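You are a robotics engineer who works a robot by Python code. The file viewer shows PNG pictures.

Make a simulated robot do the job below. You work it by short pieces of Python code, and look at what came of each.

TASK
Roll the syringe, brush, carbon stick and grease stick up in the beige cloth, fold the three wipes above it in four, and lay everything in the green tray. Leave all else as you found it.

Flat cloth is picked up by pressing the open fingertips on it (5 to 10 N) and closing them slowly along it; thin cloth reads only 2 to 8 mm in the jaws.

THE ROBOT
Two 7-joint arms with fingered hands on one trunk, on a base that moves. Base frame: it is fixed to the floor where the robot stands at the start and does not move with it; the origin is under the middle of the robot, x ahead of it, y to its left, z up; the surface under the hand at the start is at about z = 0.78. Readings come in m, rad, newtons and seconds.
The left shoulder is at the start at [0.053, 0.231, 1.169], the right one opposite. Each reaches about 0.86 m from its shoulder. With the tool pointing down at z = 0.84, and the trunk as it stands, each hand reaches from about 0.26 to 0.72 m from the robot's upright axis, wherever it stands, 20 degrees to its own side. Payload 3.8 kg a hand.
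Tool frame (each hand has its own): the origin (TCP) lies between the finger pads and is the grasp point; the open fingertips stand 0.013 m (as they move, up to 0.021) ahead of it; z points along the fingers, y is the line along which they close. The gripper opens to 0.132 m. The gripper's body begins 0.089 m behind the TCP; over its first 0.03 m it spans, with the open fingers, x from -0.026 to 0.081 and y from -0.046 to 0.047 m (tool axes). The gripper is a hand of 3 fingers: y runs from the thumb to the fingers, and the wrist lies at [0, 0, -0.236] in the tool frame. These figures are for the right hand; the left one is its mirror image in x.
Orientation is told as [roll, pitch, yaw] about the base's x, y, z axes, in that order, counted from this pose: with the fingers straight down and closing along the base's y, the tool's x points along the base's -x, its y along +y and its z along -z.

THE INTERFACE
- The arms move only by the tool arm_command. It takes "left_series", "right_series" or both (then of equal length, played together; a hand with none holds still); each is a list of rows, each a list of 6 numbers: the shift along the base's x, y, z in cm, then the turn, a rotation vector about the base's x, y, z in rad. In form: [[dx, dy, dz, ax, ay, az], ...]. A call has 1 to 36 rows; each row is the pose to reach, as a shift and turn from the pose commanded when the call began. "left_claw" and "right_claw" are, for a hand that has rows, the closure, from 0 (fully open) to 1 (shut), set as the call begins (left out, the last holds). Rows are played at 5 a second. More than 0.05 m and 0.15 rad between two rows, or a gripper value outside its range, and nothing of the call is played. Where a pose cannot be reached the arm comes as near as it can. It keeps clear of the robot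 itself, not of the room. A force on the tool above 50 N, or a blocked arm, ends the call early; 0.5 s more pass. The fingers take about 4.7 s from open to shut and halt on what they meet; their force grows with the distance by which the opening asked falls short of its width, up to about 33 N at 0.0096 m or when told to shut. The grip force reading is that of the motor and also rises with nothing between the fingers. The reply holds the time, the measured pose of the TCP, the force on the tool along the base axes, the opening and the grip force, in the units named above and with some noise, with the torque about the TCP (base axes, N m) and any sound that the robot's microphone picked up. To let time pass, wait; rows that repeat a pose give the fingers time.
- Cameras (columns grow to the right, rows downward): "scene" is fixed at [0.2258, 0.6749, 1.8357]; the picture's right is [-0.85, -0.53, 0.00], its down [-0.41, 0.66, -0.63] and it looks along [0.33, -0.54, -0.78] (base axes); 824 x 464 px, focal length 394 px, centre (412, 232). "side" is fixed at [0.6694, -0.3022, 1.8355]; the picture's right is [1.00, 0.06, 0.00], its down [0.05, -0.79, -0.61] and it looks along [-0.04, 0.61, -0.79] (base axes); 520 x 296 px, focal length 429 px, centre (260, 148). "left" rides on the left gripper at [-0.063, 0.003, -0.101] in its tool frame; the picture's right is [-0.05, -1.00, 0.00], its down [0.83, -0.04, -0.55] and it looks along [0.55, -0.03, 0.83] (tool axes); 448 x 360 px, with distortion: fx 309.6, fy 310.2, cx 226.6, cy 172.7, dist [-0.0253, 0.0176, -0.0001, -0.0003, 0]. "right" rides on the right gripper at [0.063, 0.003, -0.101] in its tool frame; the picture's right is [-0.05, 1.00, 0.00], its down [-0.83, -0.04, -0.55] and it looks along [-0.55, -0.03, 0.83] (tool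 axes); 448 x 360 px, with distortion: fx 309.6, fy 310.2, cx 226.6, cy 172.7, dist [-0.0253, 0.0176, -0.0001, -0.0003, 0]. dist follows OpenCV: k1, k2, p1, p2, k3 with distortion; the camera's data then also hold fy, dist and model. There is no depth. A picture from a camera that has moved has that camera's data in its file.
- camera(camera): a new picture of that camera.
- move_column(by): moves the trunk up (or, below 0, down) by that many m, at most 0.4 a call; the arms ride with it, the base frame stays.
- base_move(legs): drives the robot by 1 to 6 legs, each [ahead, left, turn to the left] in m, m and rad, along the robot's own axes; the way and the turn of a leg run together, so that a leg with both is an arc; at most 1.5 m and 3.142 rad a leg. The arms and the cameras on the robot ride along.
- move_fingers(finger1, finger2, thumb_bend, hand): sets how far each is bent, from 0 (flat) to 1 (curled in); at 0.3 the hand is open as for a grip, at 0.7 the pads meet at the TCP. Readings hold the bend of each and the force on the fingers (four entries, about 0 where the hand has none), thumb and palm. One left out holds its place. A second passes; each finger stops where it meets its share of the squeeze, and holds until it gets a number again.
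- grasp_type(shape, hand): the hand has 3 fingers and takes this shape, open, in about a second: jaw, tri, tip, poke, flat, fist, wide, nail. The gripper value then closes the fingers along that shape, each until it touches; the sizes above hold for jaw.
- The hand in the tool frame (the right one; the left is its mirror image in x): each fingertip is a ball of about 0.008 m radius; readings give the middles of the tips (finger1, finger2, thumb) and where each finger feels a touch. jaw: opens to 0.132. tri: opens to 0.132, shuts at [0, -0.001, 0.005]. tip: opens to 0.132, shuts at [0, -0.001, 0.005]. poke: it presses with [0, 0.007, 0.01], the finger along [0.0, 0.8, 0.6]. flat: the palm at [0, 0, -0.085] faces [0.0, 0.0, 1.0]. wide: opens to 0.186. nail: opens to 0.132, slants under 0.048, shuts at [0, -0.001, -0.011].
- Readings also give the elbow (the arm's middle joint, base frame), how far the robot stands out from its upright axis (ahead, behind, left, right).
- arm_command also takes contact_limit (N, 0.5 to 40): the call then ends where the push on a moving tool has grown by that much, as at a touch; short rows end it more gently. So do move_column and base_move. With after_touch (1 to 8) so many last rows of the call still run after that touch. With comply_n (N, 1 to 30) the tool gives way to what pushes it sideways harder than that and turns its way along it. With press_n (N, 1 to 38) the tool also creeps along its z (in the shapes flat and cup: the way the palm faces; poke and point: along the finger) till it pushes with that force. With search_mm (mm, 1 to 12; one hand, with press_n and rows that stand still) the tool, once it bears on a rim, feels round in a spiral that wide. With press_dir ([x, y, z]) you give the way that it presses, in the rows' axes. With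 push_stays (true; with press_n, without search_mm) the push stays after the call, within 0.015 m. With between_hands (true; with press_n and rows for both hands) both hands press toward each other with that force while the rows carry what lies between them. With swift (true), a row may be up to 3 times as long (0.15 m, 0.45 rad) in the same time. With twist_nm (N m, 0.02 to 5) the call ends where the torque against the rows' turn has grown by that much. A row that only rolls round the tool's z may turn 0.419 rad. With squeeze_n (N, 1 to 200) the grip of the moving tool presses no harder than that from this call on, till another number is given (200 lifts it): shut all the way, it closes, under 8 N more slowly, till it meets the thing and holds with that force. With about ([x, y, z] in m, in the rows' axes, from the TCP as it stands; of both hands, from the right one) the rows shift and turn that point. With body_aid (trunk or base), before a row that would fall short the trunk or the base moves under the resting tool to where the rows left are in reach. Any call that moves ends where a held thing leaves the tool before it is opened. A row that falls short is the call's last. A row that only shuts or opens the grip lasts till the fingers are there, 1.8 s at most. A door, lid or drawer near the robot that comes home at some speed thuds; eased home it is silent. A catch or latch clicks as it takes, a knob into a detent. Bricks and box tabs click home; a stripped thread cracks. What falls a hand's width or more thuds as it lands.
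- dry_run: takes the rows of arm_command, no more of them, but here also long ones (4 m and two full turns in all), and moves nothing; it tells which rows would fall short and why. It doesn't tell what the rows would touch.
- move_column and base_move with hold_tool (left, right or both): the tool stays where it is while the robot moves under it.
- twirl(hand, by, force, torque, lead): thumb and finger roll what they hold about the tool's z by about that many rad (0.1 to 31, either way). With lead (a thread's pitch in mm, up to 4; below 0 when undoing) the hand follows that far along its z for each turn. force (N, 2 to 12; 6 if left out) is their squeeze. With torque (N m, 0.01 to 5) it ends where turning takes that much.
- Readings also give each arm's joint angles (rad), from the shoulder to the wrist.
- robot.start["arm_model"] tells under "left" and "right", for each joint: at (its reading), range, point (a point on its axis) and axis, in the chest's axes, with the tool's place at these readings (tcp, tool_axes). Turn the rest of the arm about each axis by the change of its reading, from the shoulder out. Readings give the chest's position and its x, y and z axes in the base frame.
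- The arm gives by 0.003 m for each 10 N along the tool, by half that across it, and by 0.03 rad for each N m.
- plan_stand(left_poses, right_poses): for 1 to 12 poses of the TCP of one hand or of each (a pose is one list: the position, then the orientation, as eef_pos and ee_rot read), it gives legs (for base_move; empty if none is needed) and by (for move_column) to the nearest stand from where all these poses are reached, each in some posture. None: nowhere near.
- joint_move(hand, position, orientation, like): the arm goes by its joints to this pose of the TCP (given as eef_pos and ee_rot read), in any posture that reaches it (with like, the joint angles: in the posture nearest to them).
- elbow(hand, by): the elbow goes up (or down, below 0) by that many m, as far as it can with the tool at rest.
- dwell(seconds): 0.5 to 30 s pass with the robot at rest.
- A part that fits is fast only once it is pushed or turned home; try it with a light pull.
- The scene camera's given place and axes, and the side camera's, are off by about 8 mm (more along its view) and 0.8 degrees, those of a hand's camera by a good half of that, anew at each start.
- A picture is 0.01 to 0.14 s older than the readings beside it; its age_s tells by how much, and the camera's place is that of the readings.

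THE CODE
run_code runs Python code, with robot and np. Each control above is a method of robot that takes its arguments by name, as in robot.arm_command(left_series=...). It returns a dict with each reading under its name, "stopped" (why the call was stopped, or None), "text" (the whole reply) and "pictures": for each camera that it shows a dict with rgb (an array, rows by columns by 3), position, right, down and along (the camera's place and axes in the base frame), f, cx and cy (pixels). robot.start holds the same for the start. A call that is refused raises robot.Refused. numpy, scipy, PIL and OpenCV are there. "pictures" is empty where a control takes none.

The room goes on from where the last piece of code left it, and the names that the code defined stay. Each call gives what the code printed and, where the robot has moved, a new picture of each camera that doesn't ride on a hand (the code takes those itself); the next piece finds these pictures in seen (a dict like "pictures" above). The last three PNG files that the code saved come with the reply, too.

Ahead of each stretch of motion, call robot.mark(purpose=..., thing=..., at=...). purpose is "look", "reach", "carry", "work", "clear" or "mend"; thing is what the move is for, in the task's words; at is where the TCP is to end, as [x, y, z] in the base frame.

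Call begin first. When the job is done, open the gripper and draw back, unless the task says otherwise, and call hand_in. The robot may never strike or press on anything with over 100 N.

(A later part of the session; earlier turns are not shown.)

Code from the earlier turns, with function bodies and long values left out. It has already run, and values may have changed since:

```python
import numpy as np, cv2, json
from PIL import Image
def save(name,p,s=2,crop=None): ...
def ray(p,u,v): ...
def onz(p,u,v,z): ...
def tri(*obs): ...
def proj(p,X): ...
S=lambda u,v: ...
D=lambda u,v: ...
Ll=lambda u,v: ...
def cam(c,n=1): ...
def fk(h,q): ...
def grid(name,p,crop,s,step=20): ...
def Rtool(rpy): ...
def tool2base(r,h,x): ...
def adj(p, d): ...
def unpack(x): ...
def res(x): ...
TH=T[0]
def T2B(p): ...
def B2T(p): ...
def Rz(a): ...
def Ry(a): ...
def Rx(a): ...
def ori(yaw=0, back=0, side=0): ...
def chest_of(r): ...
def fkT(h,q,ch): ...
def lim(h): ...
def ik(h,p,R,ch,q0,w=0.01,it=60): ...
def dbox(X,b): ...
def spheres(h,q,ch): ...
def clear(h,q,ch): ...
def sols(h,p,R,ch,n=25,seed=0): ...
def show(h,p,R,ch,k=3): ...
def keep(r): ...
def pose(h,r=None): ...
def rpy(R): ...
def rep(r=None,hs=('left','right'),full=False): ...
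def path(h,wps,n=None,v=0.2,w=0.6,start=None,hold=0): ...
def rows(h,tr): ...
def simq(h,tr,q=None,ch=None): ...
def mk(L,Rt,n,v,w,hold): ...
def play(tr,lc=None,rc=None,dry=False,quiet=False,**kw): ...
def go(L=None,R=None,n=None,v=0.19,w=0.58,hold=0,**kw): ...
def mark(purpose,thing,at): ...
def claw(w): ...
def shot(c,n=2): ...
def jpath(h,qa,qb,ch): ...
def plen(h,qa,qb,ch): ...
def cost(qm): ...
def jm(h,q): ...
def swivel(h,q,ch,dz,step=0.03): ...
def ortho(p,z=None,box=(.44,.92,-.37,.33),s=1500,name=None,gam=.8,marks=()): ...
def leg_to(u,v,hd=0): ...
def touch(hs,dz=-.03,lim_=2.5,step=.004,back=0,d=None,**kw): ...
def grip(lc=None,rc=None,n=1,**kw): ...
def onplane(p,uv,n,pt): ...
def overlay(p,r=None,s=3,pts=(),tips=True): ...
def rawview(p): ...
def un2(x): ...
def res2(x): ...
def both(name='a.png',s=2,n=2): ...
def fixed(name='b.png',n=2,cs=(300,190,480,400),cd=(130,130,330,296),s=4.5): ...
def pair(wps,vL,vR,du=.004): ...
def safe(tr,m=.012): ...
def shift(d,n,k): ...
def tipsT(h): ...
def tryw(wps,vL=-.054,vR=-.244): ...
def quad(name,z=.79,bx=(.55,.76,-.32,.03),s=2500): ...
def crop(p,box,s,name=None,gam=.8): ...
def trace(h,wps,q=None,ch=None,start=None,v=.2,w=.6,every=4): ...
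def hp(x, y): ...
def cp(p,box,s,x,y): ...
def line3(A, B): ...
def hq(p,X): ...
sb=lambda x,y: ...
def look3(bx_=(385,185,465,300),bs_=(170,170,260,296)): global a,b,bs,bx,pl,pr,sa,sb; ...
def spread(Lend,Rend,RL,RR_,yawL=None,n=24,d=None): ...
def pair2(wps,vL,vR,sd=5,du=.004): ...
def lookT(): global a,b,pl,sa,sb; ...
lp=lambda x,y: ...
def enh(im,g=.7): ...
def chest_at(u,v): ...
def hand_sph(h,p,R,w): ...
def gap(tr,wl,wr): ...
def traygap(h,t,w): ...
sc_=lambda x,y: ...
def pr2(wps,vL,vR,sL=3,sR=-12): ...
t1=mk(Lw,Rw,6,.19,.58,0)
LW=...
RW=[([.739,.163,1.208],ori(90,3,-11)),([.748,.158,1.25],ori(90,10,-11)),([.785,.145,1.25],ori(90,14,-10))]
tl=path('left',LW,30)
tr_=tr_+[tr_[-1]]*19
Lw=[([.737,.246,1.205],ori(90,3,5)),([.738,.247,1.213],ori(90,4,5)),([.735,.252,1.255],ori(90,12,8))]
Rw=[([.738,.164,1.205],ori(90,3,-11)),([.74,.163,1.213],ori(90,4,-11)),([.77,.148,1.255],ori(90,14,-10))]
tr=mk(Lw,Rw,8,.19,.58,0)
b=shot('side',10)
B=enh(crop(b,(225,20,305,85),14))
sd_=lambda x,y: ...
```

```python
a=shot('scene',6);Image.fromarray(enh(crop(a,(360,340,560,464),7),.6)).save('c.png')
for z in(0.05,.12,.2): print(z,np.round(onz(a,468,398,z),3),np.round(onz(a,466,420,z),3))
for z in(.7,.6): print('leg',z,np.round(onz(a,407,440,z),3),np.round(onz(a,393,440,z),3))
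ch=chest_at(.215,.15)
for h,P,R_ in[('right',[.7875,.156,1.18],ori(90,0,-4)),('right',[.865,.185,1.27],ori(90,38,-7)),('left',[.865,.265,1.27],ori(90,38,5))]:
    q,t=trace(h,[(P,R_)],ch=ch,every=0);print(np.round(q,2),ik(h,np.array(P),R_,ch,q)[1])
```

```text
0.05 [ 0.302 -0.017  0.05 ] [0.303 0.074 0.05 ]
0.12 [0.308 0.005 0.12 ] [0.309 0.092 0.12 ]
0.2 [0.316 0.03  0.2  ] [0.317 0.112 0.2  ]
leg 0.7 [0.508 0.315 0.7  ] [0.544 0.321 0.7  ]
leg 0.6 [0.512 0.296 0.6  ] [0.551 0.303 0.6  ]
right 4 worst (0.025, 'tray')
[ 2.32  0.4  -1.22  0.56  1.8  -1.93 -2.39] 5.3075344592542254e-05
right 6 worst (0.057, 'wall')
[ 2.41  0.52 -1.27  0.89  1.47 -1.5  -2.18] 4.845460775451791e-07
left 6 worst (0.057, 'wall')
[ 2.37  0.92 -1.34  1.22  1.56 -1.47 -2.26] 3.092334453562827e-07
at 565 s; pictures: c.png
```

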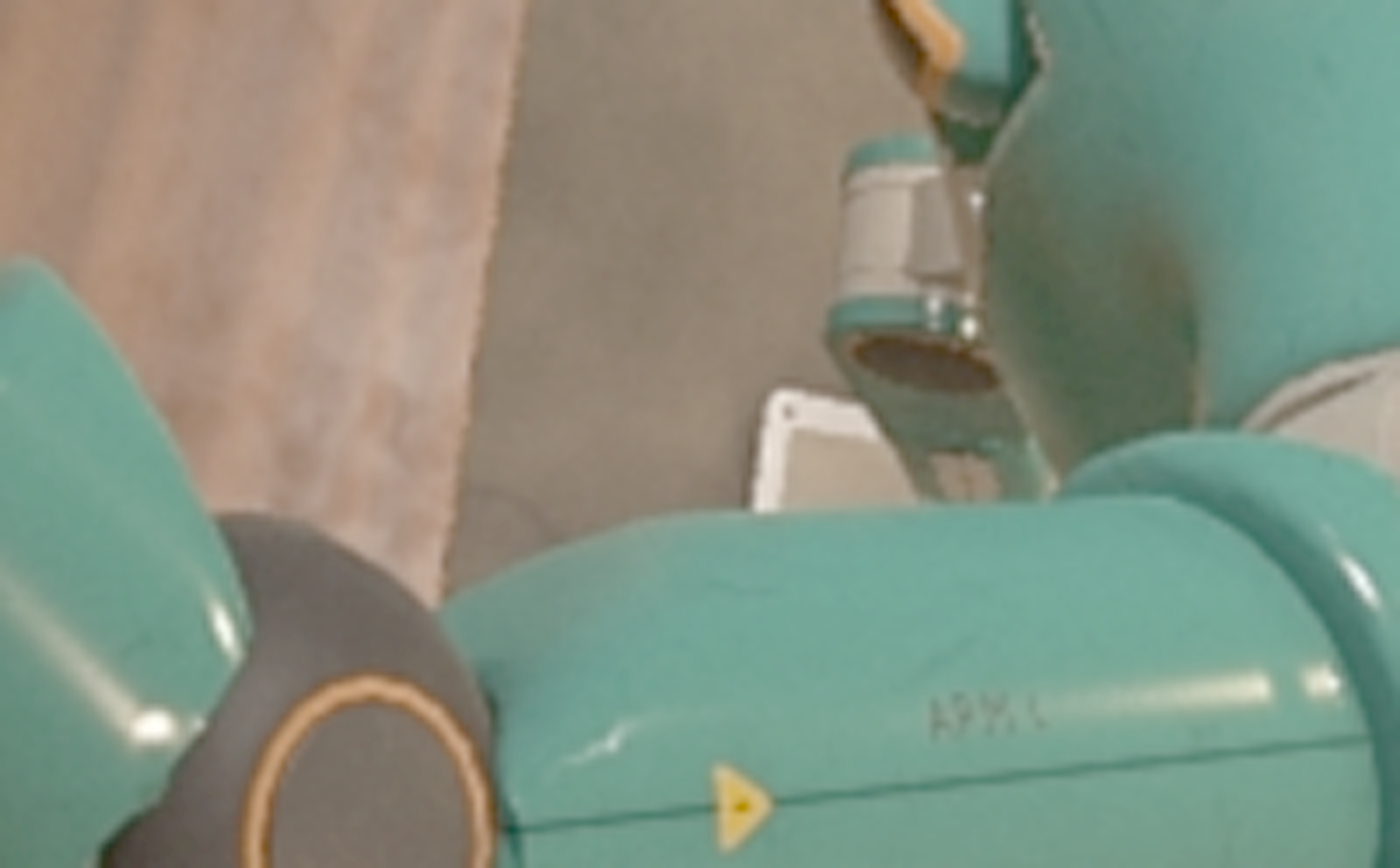

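```python
mark('mend','white wipe',[.7875,.156,1.18])
r=keep(robot.base_move(legs=[leg_to(.215,.155)],hold_tool='both'));rep(r)
x,y,h_=r['robot x, y, heading'];print(B2T([x,y,0]),np.degrees(h_-TH))
pl,pr=both('h.png',n=3)
LW=[([.66,.245,1.28],ori(92,16,14)),([.595,.225,1.23],ori(95,10,26)),([.575,.20,1.10],ori(98,5,52)),([.565,.17,.975],ori(100,0,78))]
trace('left',LW,every=2)
```

```text
t 567.5 stopped None 
  left [0.7348 0.2511 1.2555] z [ 0.21 -0.13 -0.97] y [-0.98 -0.02 -0.21] F [-0.1  0.1  0.3] w 0.0316 gf 0.1 ff [0.0, 0.0, 0.0, 0.0, 0.0, 0.1] 
     q [ 2.41  0.96 -1.28  1.29  1.97 -1.8  -2.15] elb [0.52 0.49 1.34] (0.097, 'tray')
  right [0.769  0.1468 1.2556] z [ 0.24  0.17 -0.96] y [-0.97  0.05 -0.24] F [ 0.8 -0.4 -1. ] w 0.0307 gf 0.1 ff [0.1, 0.1, 0.1, 0.0, 0.0, 0.0] 
     q [ 2.39  0.66 -1.18  1.    1.81 -1.79 -2.15] elb [ 0.55 -0.09  1.33] (0.095, 'tray')
[0.2162 0.154  0.    ] -0.25802384075604035
   0 [0.726 0.251 1.261] [ 2.42  0.98 -1.27  1.32  1.98 -1.79 -2.13] elb [0.52 0.5  1.34] (0.102, 'tray') 0.0002
   2 [0.668 0.246 1.28 ] [ 2.46  1.11 -1.2   1.57  2.06 -1.73 -1.91] elb [0.5  0.53 1.35] (0.121, 'tray') 0.0
   4 [0.603 0.229 1.244] [ 2.37  1.27 -1.13  1.88  2.2  -1.52 -1.69] elb [0.48 0.58 1.33] (0.105, 'tray') 0.0
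   6 [0.585 0.216 1.187] [ 2.18  1.42 -1.1   2.13  2.22 -1.19 -1.67] elb [0.46 0.62 1.29] (0.067, 'tray') 0.0
   8 [0.577 0.204 1.123] [ 1.93  1.53 -1.12  2.32  2.19 -0.82 -1.76] elb [0.44 0.65 1.25] (0.046, 'shelf') 0.0
   10 [0.571 0.191 1.061] [ 1.63  1.55 -1.17  2.41  2.22 -0.48 -2.02] elb [0.44 0.67 1.2 ] (0.049, 'shelf') 0.0002
   12 [0.566 0.177 1.001] [ 1.19  1.41 -1.04  2.36  2.42 -0.34 -2.52] elb [0.44 0.67 1.12] (0.083, 'shelf') 0.0
   14 [0.565 0.17  0.975] [ 0.98  1.29 -0.94  2.29  2.49 -0.37 -2.72] elb [0.43 0.67 1.07] (0.112, 'shelf') 0.0
left 15 worst (0.046, 'shelf')
at 568 s; pictures: scene, side, h.png
```

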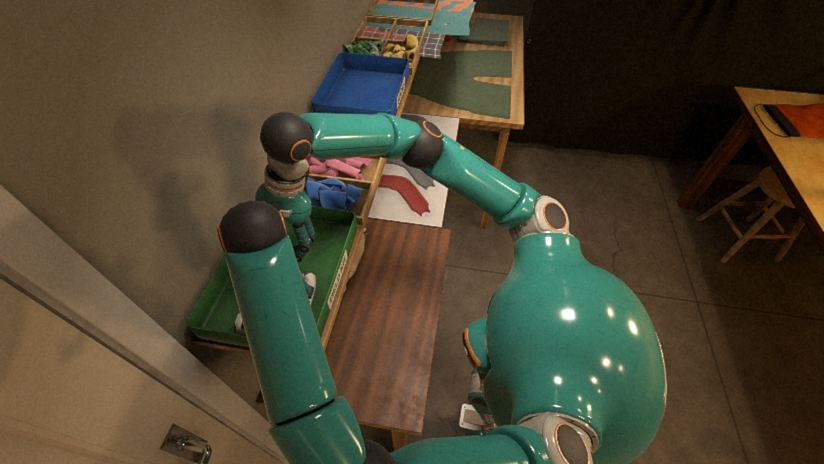

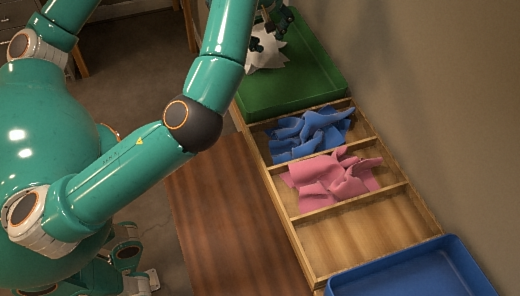

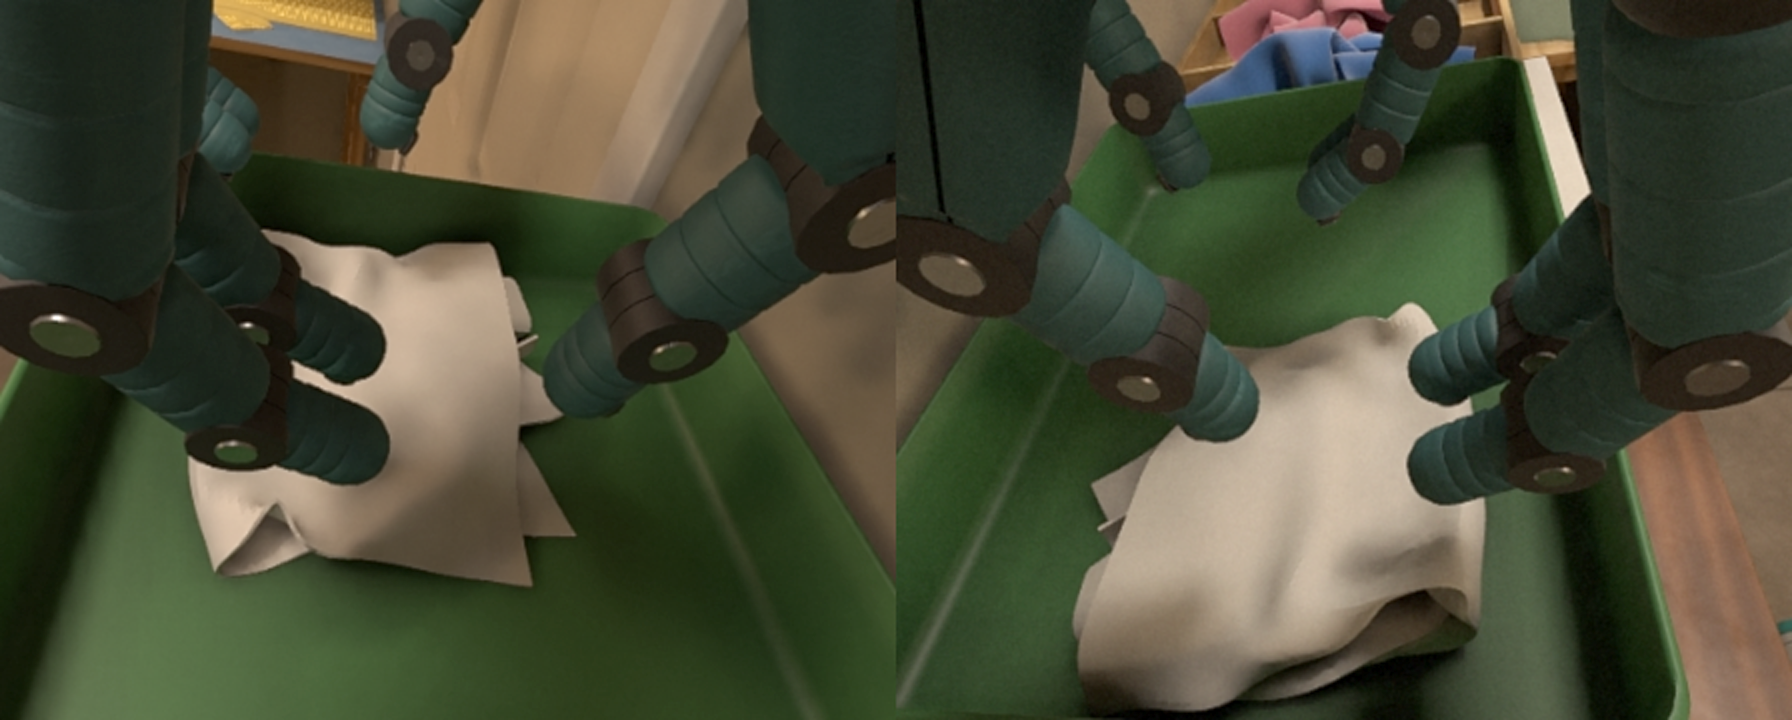

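```python
C=onz(*hp(531,585),1.166);print(C)
Pp=np.array([C[0]-.026,C[1]+.0115,1.184])
LW=[([.66,.245,1.28],ori(92,16,14)),([.585,.225,1.235],ori(95,10,24)),([.56,.205,1.10],ori(98,4,50)),([.562,.185,.975],ori(100,0,76))]
RW=[(Pp+[-.002,0,.03],ori(90,4,-5)),(Pp,ori(90,-.5,-3))]
tr=mk(LW,RW,20,.19,.58,0);print(gap(tr,.035,.03),traygap('left',tr['left'],.036),traygap('right',tr['right'],.03))
if safe(tr) and traygap('left',tr['left'],.036)>.012:
    mark('reach','white wipe',Pp);play(tr,lc=claw(.036),rc=claw(.025))
    r=keep(robot.arm_command(right_series=[[0]*6]*4,press_n=6,press_dir=[0,0,-1]));rep(r,['right'])
    pl,pr=both('h.png',n=3)
```

```text
[0.8136 0.1458 1.166 ]
(np.float64(0.057), 0) 0.03 0.011
  sim left 20 (array([ 1.  ,  1.37, -0.96,  2.31,  2.56, -0.38, -2.77]), array([0.43, 0.68, 1.09]), (0.058, 'shelf'), np.float64(0.0002))
  sim right 20 (array([ 2.36,  0.36, -1.26,  0.46,  1.81, -1.95, -2.45]), array([ 0.56, -0.  ,  1.3 ]), (0.029, 'tray'), np.float64(0.0002))
t 572.0 stopped None 
  left [0.562  0.1841 0.9759] z [ 0.   -0.97 -0.24] y [-0.98 -0.04  0.17] F [-0.2  0.3  0.2] w 0.0371 gf 0.0 ff [0.0, 0.1, 0.0, 0.1, 0.0, 0.1] 
     q [ 0.92  1.33 -0.85  2.31  2.42 -0.42 -2.64] elb [0.42 0.68 1.07] (0.111, 'shelf')
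  right [0.7876 0.1574 1.1851] z [-0.01  0.06 -1.  ] y [-1.   -0.    0.01] F [ 0.4 -0.6 -0.1] w 0.0255 gf 0.1 ff [0.0, 0.1, 0.0, 0.0, 0.0, 0.0] 
     q [ 2.35  0.35 -1.24  0.46  1.79 -1.96 -2.45] elb [ 0.56 -0.    1.3 ] (0.029, 'tray')
  >> left joints allow a turn about the tool's z of: [0.873, -5.934] | right joints allow a turn about the tool's z of: [5.411, -0.524]
t 573.0 stopped None 
  right [0.7864 0.1575 1.1805] z [-0.01  0.06 -1.  ] y [-1.   -0.    0.01] F [ 0.9 -0.5  6. ] w 0.0261 gf 0.0 ff [0.0, 0.0, 0.0, 0.1, 0.1, 0.1] 
     q [ 2.34  0.38 -1.23  0.51  1.8  -1.94 -2.42] elb [ 0.56 -0.01  1.29] (0.025, 'tray')
  >> right joints allow a turn about the tool's z of: [5.411, -0.524]
at 573 s; pictures: scene, side, h.png
```

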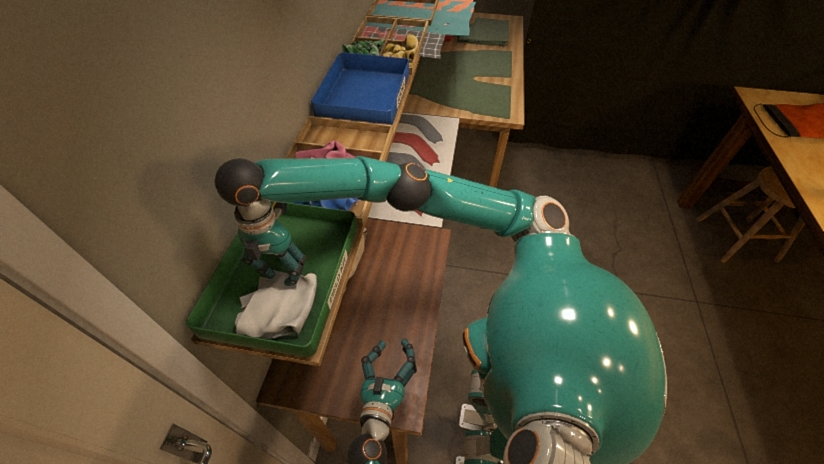

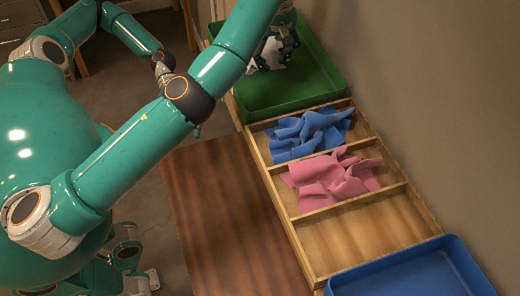

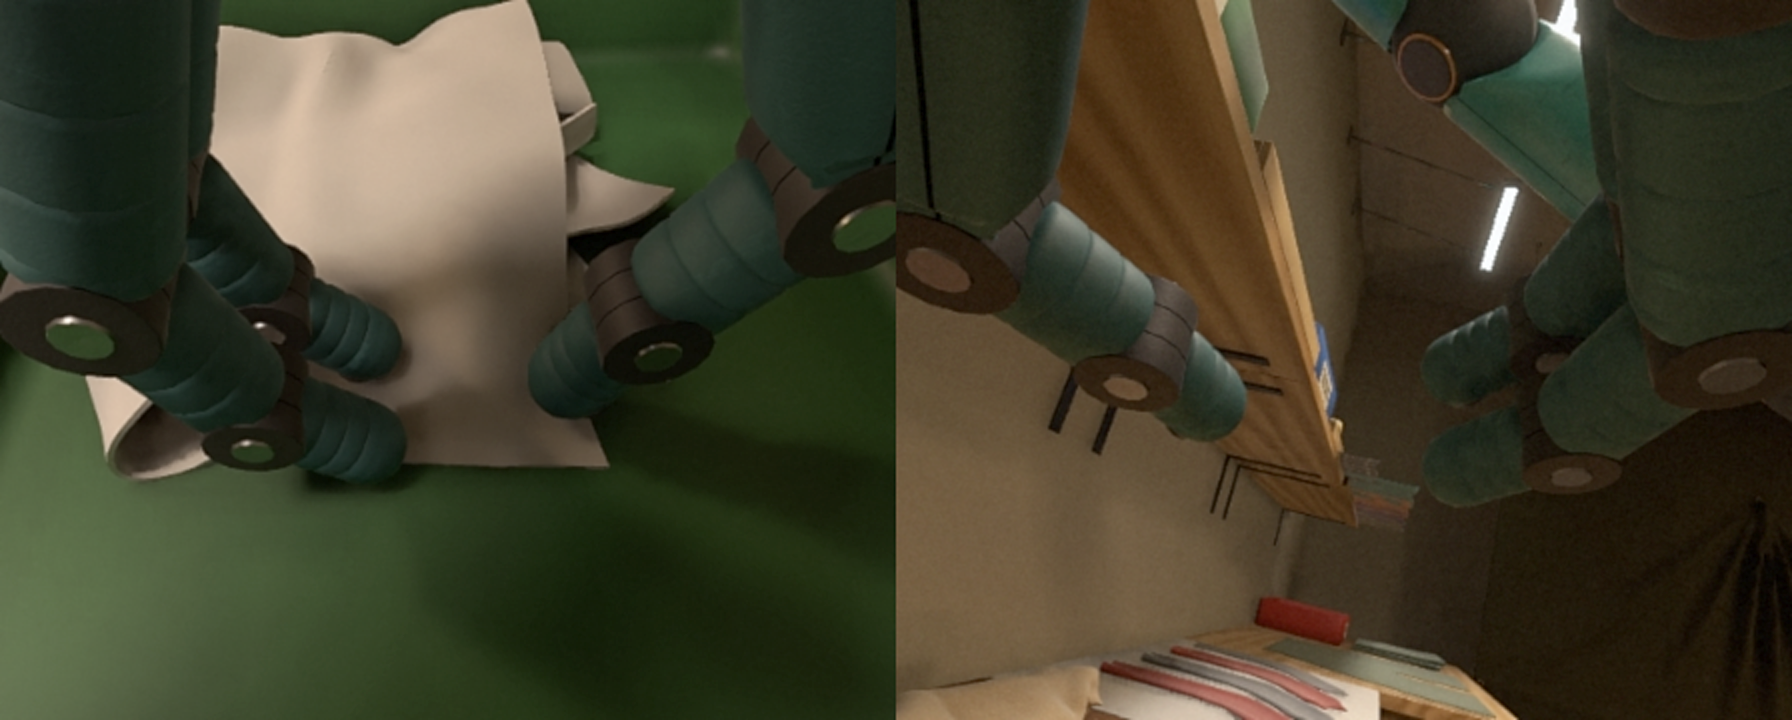

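```python
r=keep(robot.arm_command(right_series=[[0]*6]*6,press_n=6,press_dir=[0,0,-1],right_claw=1.,squeeze_n=20));rep(r,['right'])
tr=mk(None,[([.785,.157,1.20],ori(90,3,-3)),([.765,.155,1.26],ori(90,12,-5))],6,.19,.58,0)
if safe(tr):
    mark('carry','white wipe',[.56,.03,1.15]);play(tr)
    pl,pr=both('h.png',n=3)
```

```text
t 576.0 stopped None 
  right [0.7869 0.1569 1.1818] z [-0.01  0.06 -1.  ] y [-1.   -0.    0.01] F [ 0.5 -0.9  5.6] w 0.0 gf 19.6 ff [0.0, 0.0, 0.0, 0.1, 0.0, 0.0] 
     q [ 2.34  0.38 -1.23  0.5   1.79 -1.95 -2.43] elb [ 0.56 -0.01  1.29] (0.026, 'tray')
  >> right joints allow a turn about the tool's z of: [5.411, -0.524]
  sim right 6 (array([ 2.43,  0.55, -1.19,  0.84,  1.78, -1.88, -2.23]), array([ 0.55, -0.06,  1.34]), (0.048, 'tray'), np.float64(0.0))
t 577.7 stopped None 
  right [0.7653 0.1555 1.2569] z [ 0.2   0.08 -0.98] y [-0.98  0.02 -0.2 ] F [ 0.4 -0.6 -1. ] w 0.0 gf 20.1 ff [0.1, 0.1, 0.0, 0.1, 0.1, 0.1] 
     q [ 2.42  0.55 -1.16  0.84  1.75 -1.9  -2.22] elb [ 0.55 -0.06  1.33] (0.099, 'tray')
  >> right joints allow a turn about the tool's z of: [5.236, -0.698]
at 578 s; pictures: scene, side, h.png
```

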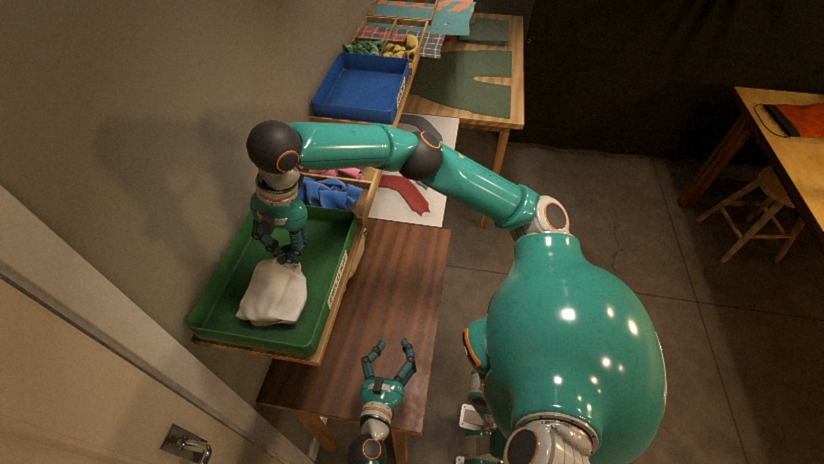

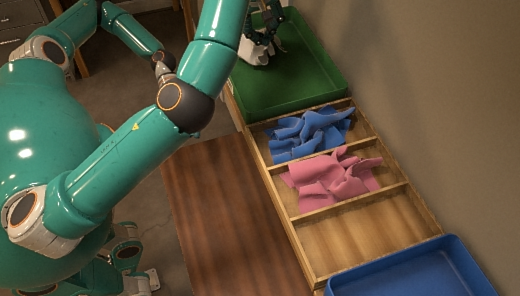

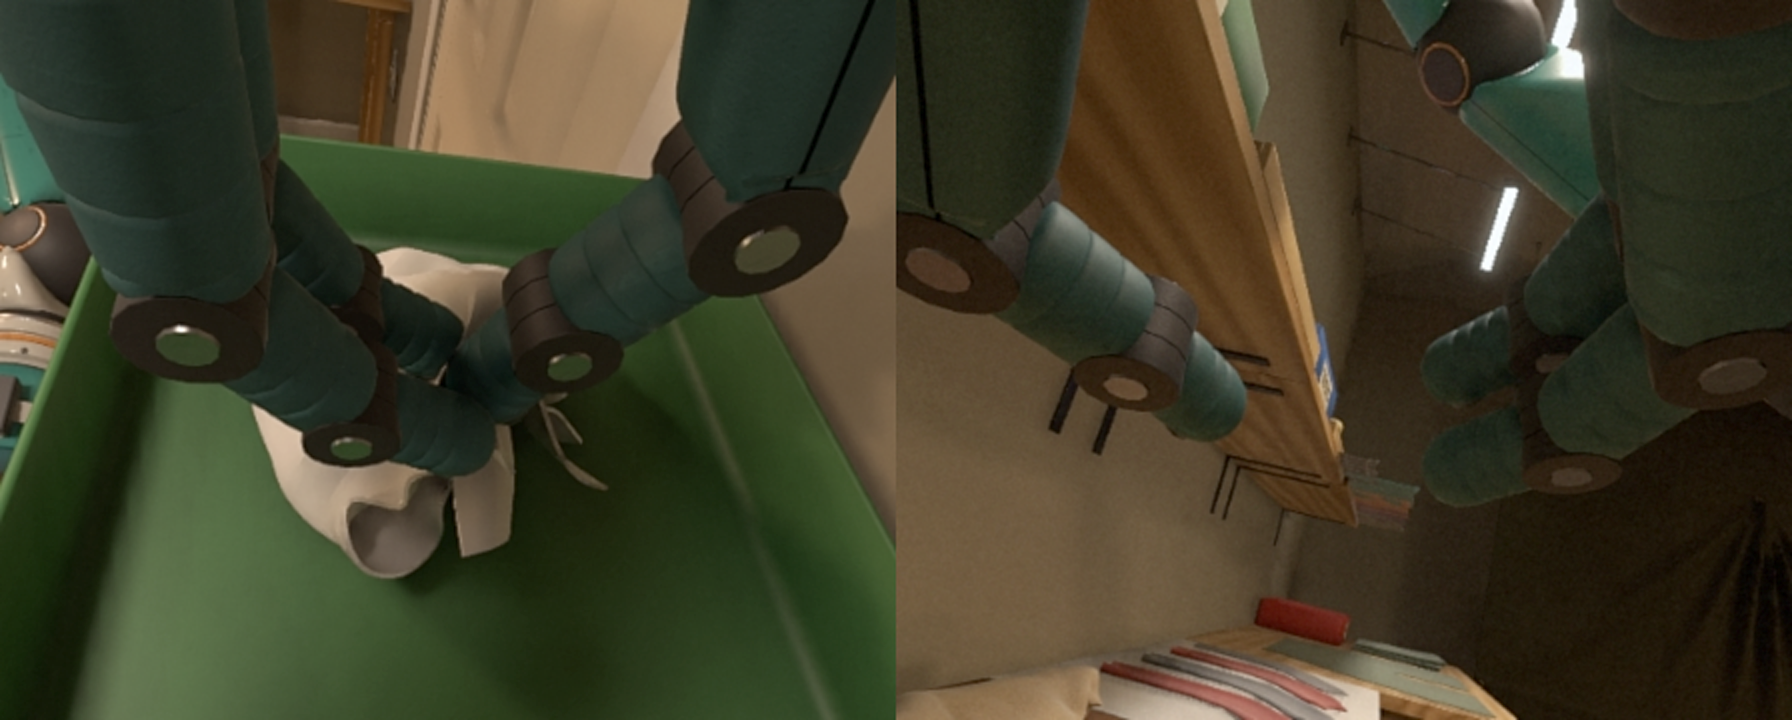

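```python
a=shot('scene',10);b=shot('side',10);pr=shot('right',5)
A=enh(crop(a,(225,235,325,335),8));B=enh(crop(b,(225,5,305,85),10))
Image.fromarray(np.hstack([A,B])).save('c.png')
Image.fromarray(enh(crop(pr,(120,50,340,250),5),.6)[::-1,::-1]).save('d.png')
```

```text
at 578 s; pictures: c.png, d.png
```

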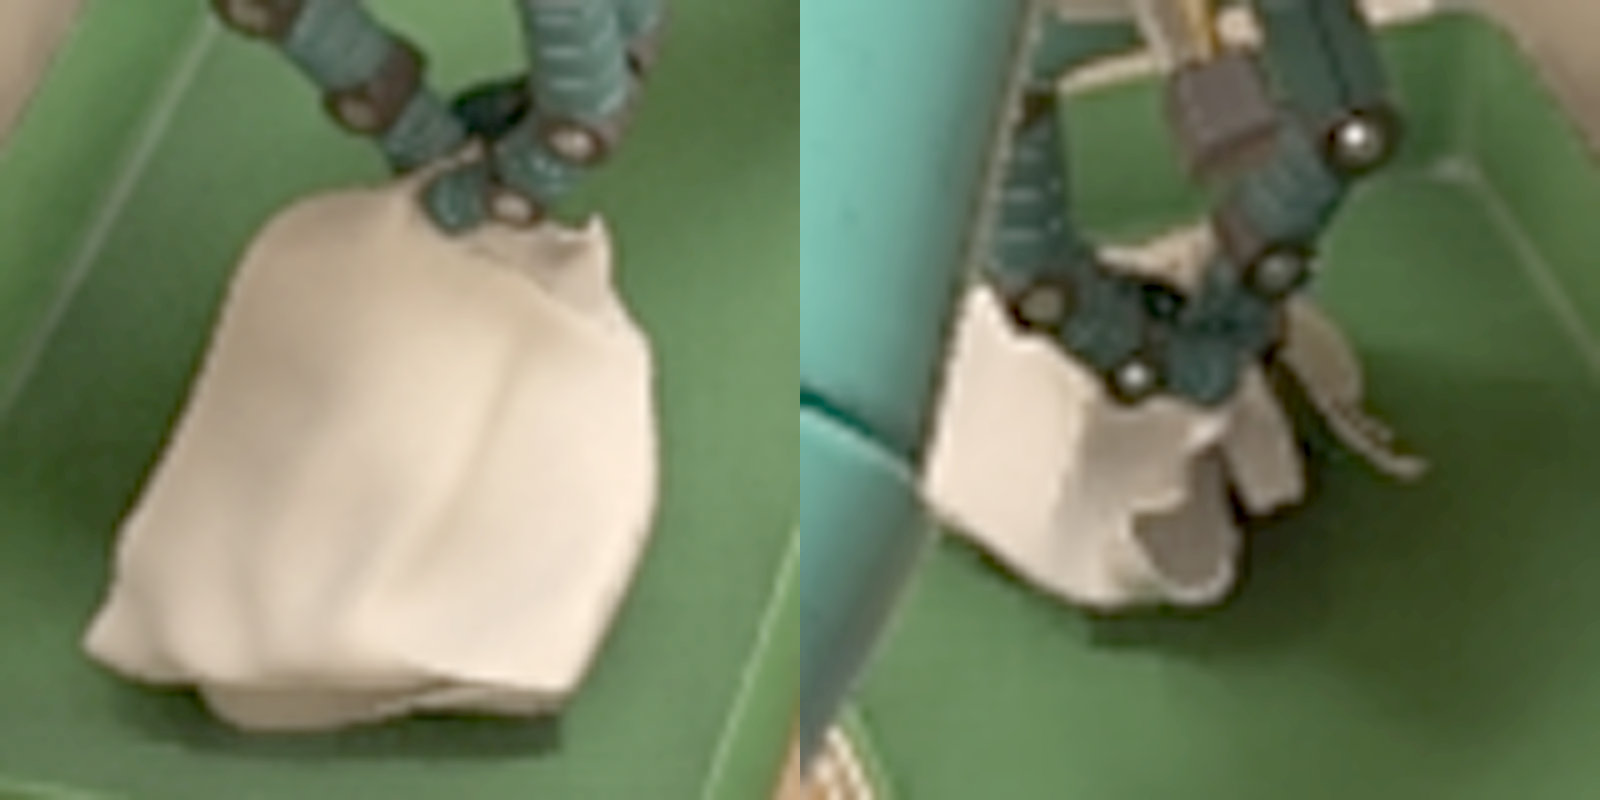

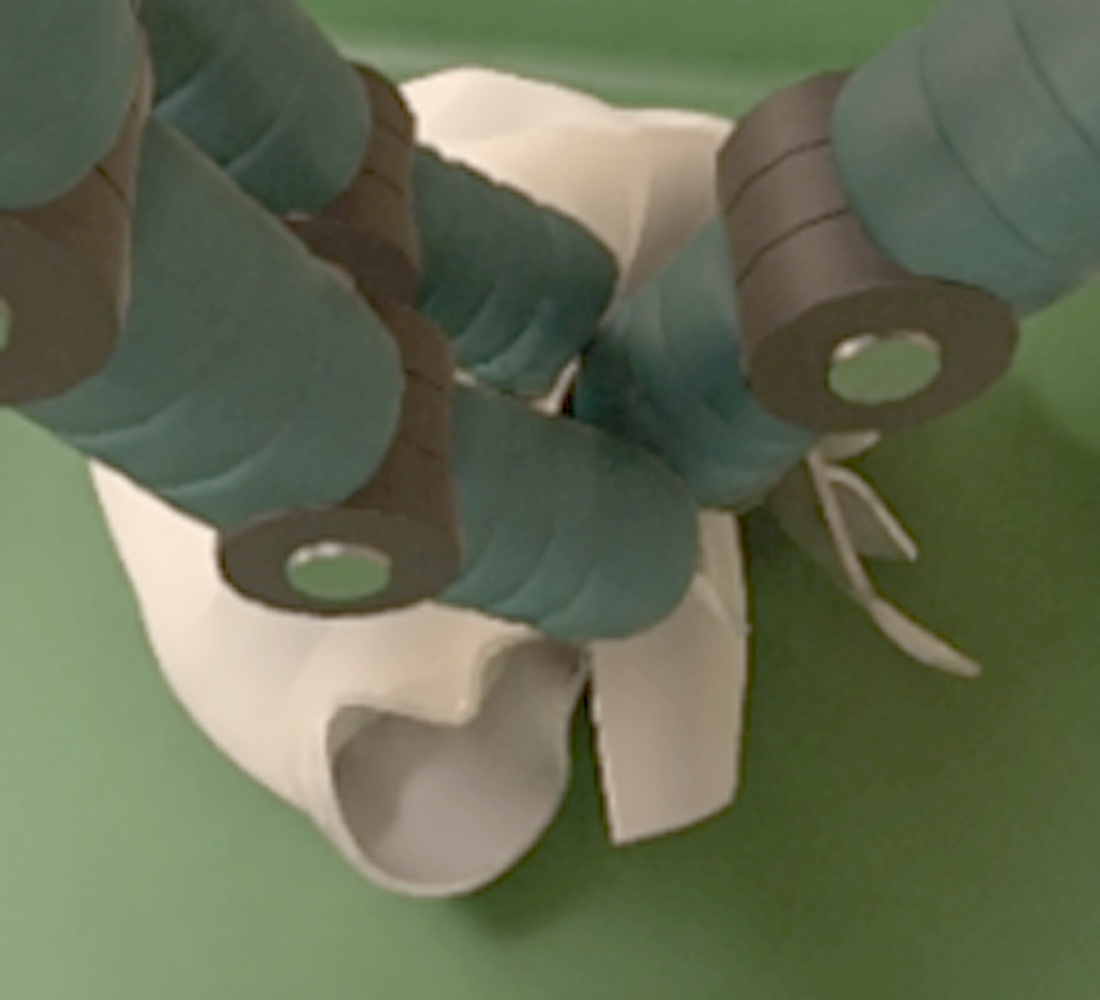

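```python
RW=[([.74,.15,1.35],ori(90,22,-5)),([.66,.125,1.40],ori(90,28,-5)),([.585,.09,1.365],ori(90,19,-3)),([.565,.06,1.26],ori(90,7,0)),([.562,.045,1.15],ori(90,2,0))]
tr=mk(None,RW,21,.19,.58,0);print(gap(tr,.036,0),traygap('right',tr['right'],0))
trace('right',RW,every=3)
if safe(tr) and traygap('right',tr['right'],0)>.012:
    mark('carry','white wipe',[.562,.045,1.15]);play(tr)
```

```text
(np.float64(0.179), 20) 0.052
   0 [0.765 0.155 1.266] [ 2.44  0.54 -1.16  0.82  1.75 -1.9  -2.23] elb [ 0.55 -0.05  1.34] (0.108, 'tray') 0.0001
   3 [0.737 0.149 1.355] [ 2.6   0.58 -1.15  0.83  1.7  -1.93 -2.22] elb [ 0.51 -0.06  1.38] (0.16, 'wall') 0.0
   6 [0.64  0.117 1.397] [ 2.73  0.79 -1.18  1.18  1.89 -1.98 -1.99] elb [ 0.47 -0.12  1.42] (0.231, 'shelf') 0.0
   9 [0.574 0.077 1.331] [ 2.7   0.99 -1.23  1.54  2.19 -1.97 -1.81] elb [ 0.46 -0.18  1.4 ] (0.203, 'tray') 0.0
   12 [0.563 0.053 1.217] [ 2.51  1.11 -1.26  1.87  2.26 -1.81 -1.72] elb [ 0.49 -0.23  1.36] (0.11, 'tray') 0.0
   15 [0.562 0.045 1.15 ] [ 2.39  1.16 -1.3   2.03  2.21 -1.69 -1.7 ] elb [ 0.5  -0.24  1.33] (0.07, 'tray') 0.0001
right 16 worst (0.07, 'tray')
  sim right 21 (array([ 2.39,  1.16, -1.29,  2.03,  2.21, -1.69, -1.69]), array([ 0.5 , -0.24,  1.33]), (0.07, 'tray'), np.float64(0.0001))
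t 582.8 stopped None 
  right [0.5623 0.0452 1.1493] z [ 0.04 -0.   -1.  ] y [-1.   -0.   -0.04] F [ 0.4 -0.8  0.1] w 0.0 gf 20.1 ff [0.0, 0.0, 0.0, 0.0, 0.0, 0.0] 
     q [ 2.35  1.15 -1.24  2.03  2.19 -1.72 -1.67] elb [ 0.5  -0.24  1.32] (0.07, 'tray')
  >> right joints allow a turn about the tool's z of: [4.887, -1.396]
at 583 s; pictures: scene, side
```

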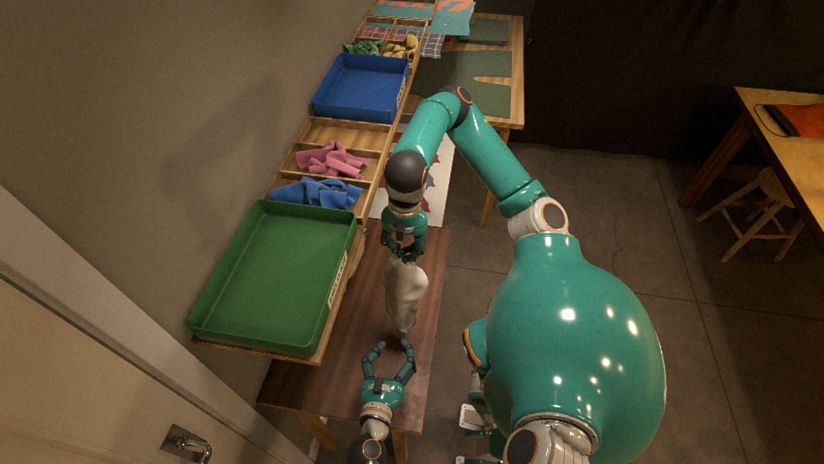

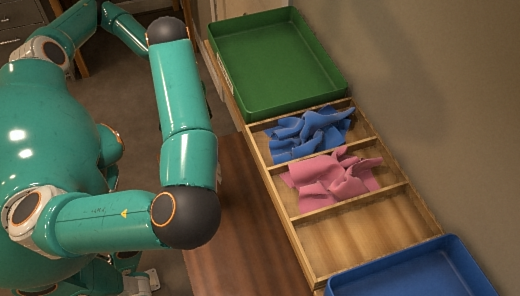

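```python
look3((350,220,450,370),(140,80,260,230))
```

```text
at 586 s; pictures: h.png, a.png
```

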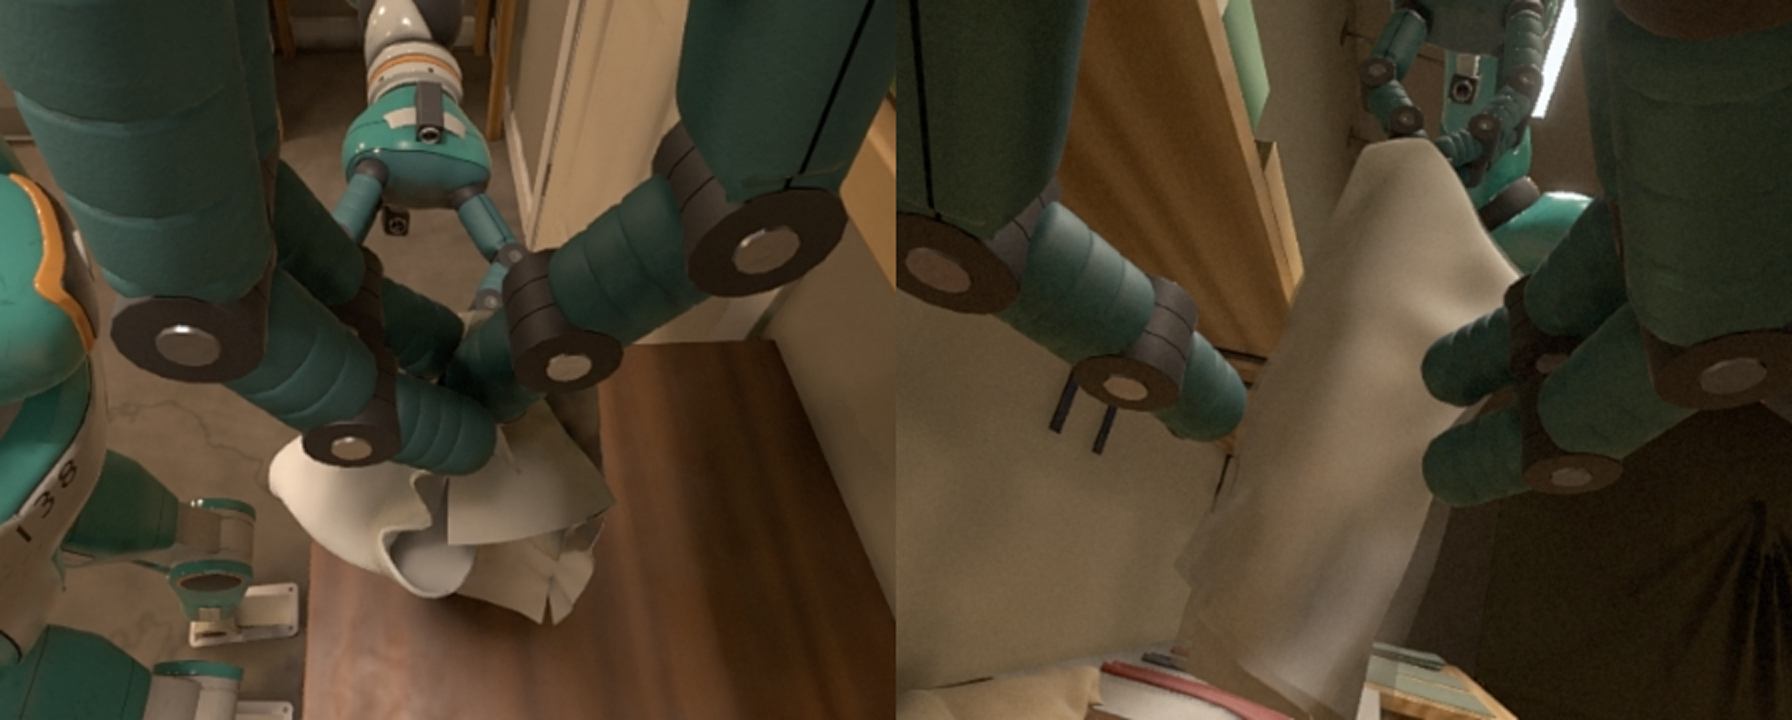

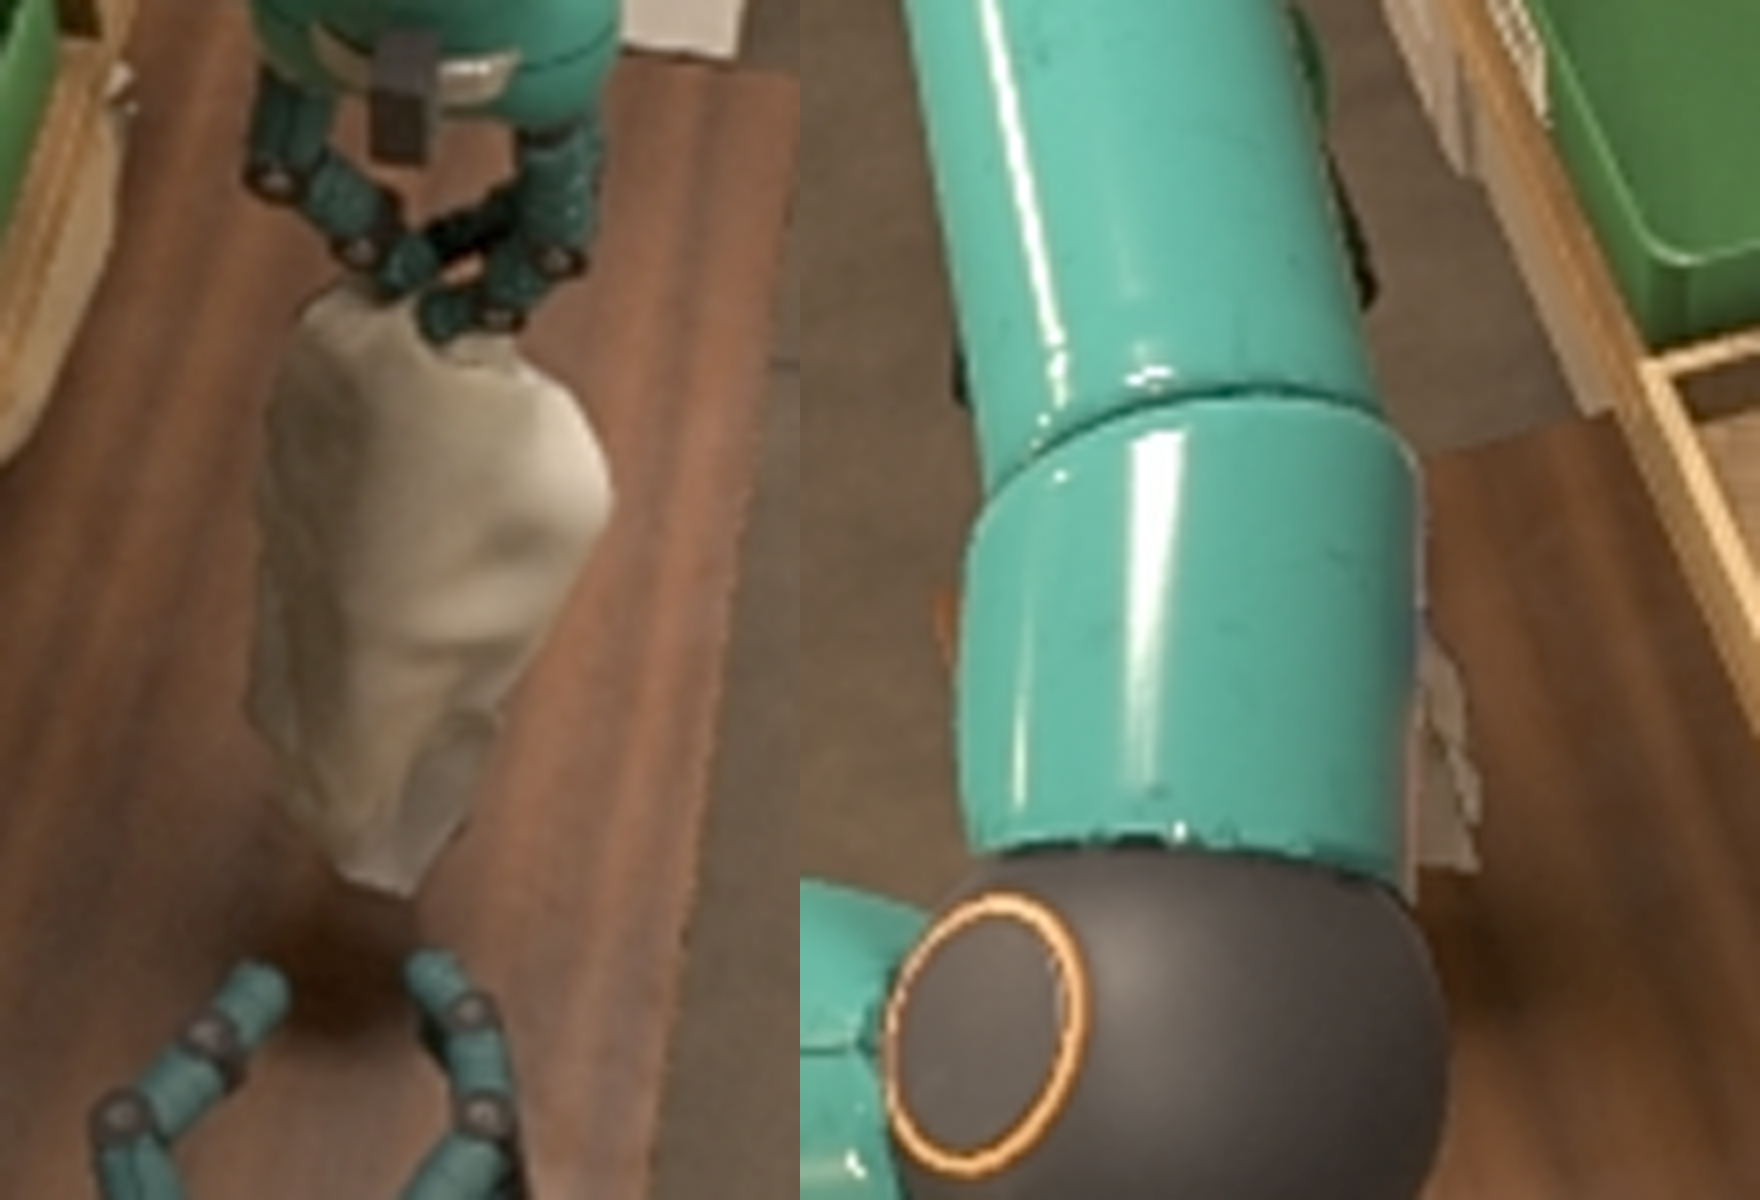

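```python
pr=shot('right',6);Image.fromarray(enh(crop(pr,(120,30,260,170),7),.7)[::-1,::-1]).save('d.png')
print('bottom',tri(hp(543,623),sb(1412,905)),tri(hp(553,623),sb(1478,868)))
P0=pose('right')[0]
for px in[(449,543),(612,502),(543,623),(553,623),(594,570)]:
    o,d=ray(*hp(*px));print(px,[np.round(o+d*(z-o[2])/d[2],3) for z in(1.125,1.11,1.09,.95,.92)])
print('U',tri(hp(1300,716),sa(410,895)))
```

```text
bottom (array([0.6081, 0.0411, 0.9018]), [0.013974903555718423, 0.013974903555718607]) (array([0.6228, 0.0435, 0.9021]), [0.0045453233793399045, 0.004545323379339761])
(449, 543) [array([0.559, 0.02 , 1.125]), array([0.56 , 0.025, 1.11 ]), array([0.561, 0.031, 1.09 ]), array([0.571, 0.076, 0.95 ]), array([0.573, 0.085, 0.92 ])]
(612, 502) [array([0.594, 0.027, 1.125]), array([0.6  , 0.033, 1.11 ]), array([0.607, 0.041, 1.09 ]), array([0.657, 0.093, 0.95 ]), array([0.667, 0.104, 0.92 ])]
(543, 623) [array([0.576, 0.004, 1.125]), array([0.579, 0.006, 1.11 ]), array([0.583, 0.01 , 1.09 ]), array([0.612, 0.036, 0.95 ]), array([0.618, 0.042, 0.92 ])]
(553, 623) [array([0.578, 0.003, 1.125]), array([0.581, 0.006, 1.11 ]), array([0.586, 0.01 , 1.09 ]), array([0.617, 0.036, 0.95 ]), array([0.623, 0.041, 0.92 ])]
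(594, 570) [array([0.588, 0.013, 1.125]), array([0.592, 0.017, 1.11 ]), array([0.598, 0.022, 1.09 ]), array([0.641, 0.059, 0.95 ]), array([0.65 , 0.067, 0.92 ])]
U (array([0.5588, 0.1155, 0.9047]), [0.0010506641013390827, 0.0010506641013390747])
at 586 s; pictures: d.png
```

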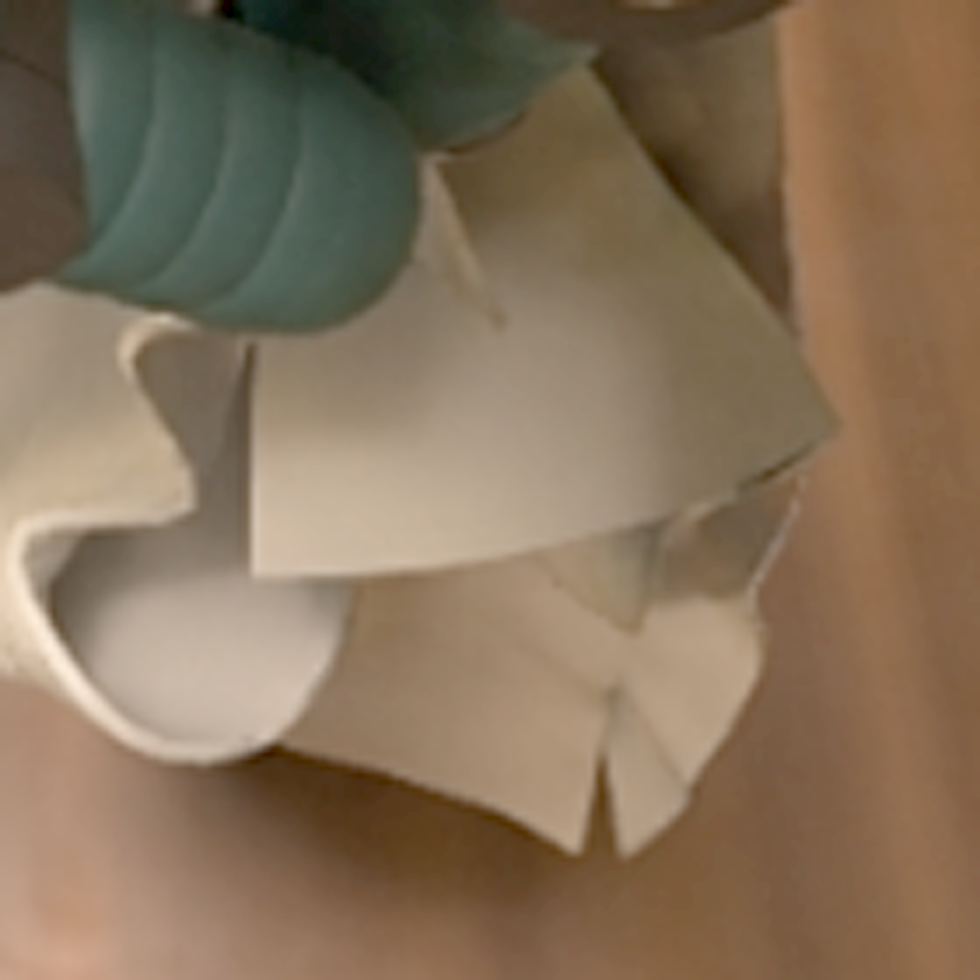

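```python
RW=[([.56,.045,1.17],ori(10,2,0)),([.56,.045,1.19],ori(-70,2,0))]
tr=mk(None,RW,24,.19,.58,0);print(gap(tr,.036,0),traygap('right',tr['right'],0))
if safe(tr) and traygap('right',tr['right'],0)>.012:
    mark('work','white wipe',[.56,.045,1.19]);play(tr)
```

```text
(np.float64(0.179), 0) 0.052
  sim right 24 (array([ 2.81,  1.16, -1.74,  1.93,  2.4 , -1.57,  0.88]), array([ 0.44, -0.23,  1.4 ]), (0.07, 'tray'), np.float64(0.0001))
t 591.3 stopped None 
  right [0.5603 0.0444 1.1912] z [ 0.03 -0.   -1.  ] y [0.94 0.34 0.03] F [ 0.5 -0.5  0.2] w 0.0 gf 20.1 ff [0.1, 0.0, 0.0, 0.0, 0.1, 0.0] 
     q [ 2.66  1.17 -1.53  1.93  2.34 -1.66  0.97] elb [ 0.46 -0.23  1.38] (0.092, 'tray')
  >> right joints allow a turn about the tool's z of: [2.094, -4.189]
at 592 s; pictures: scene, side
```

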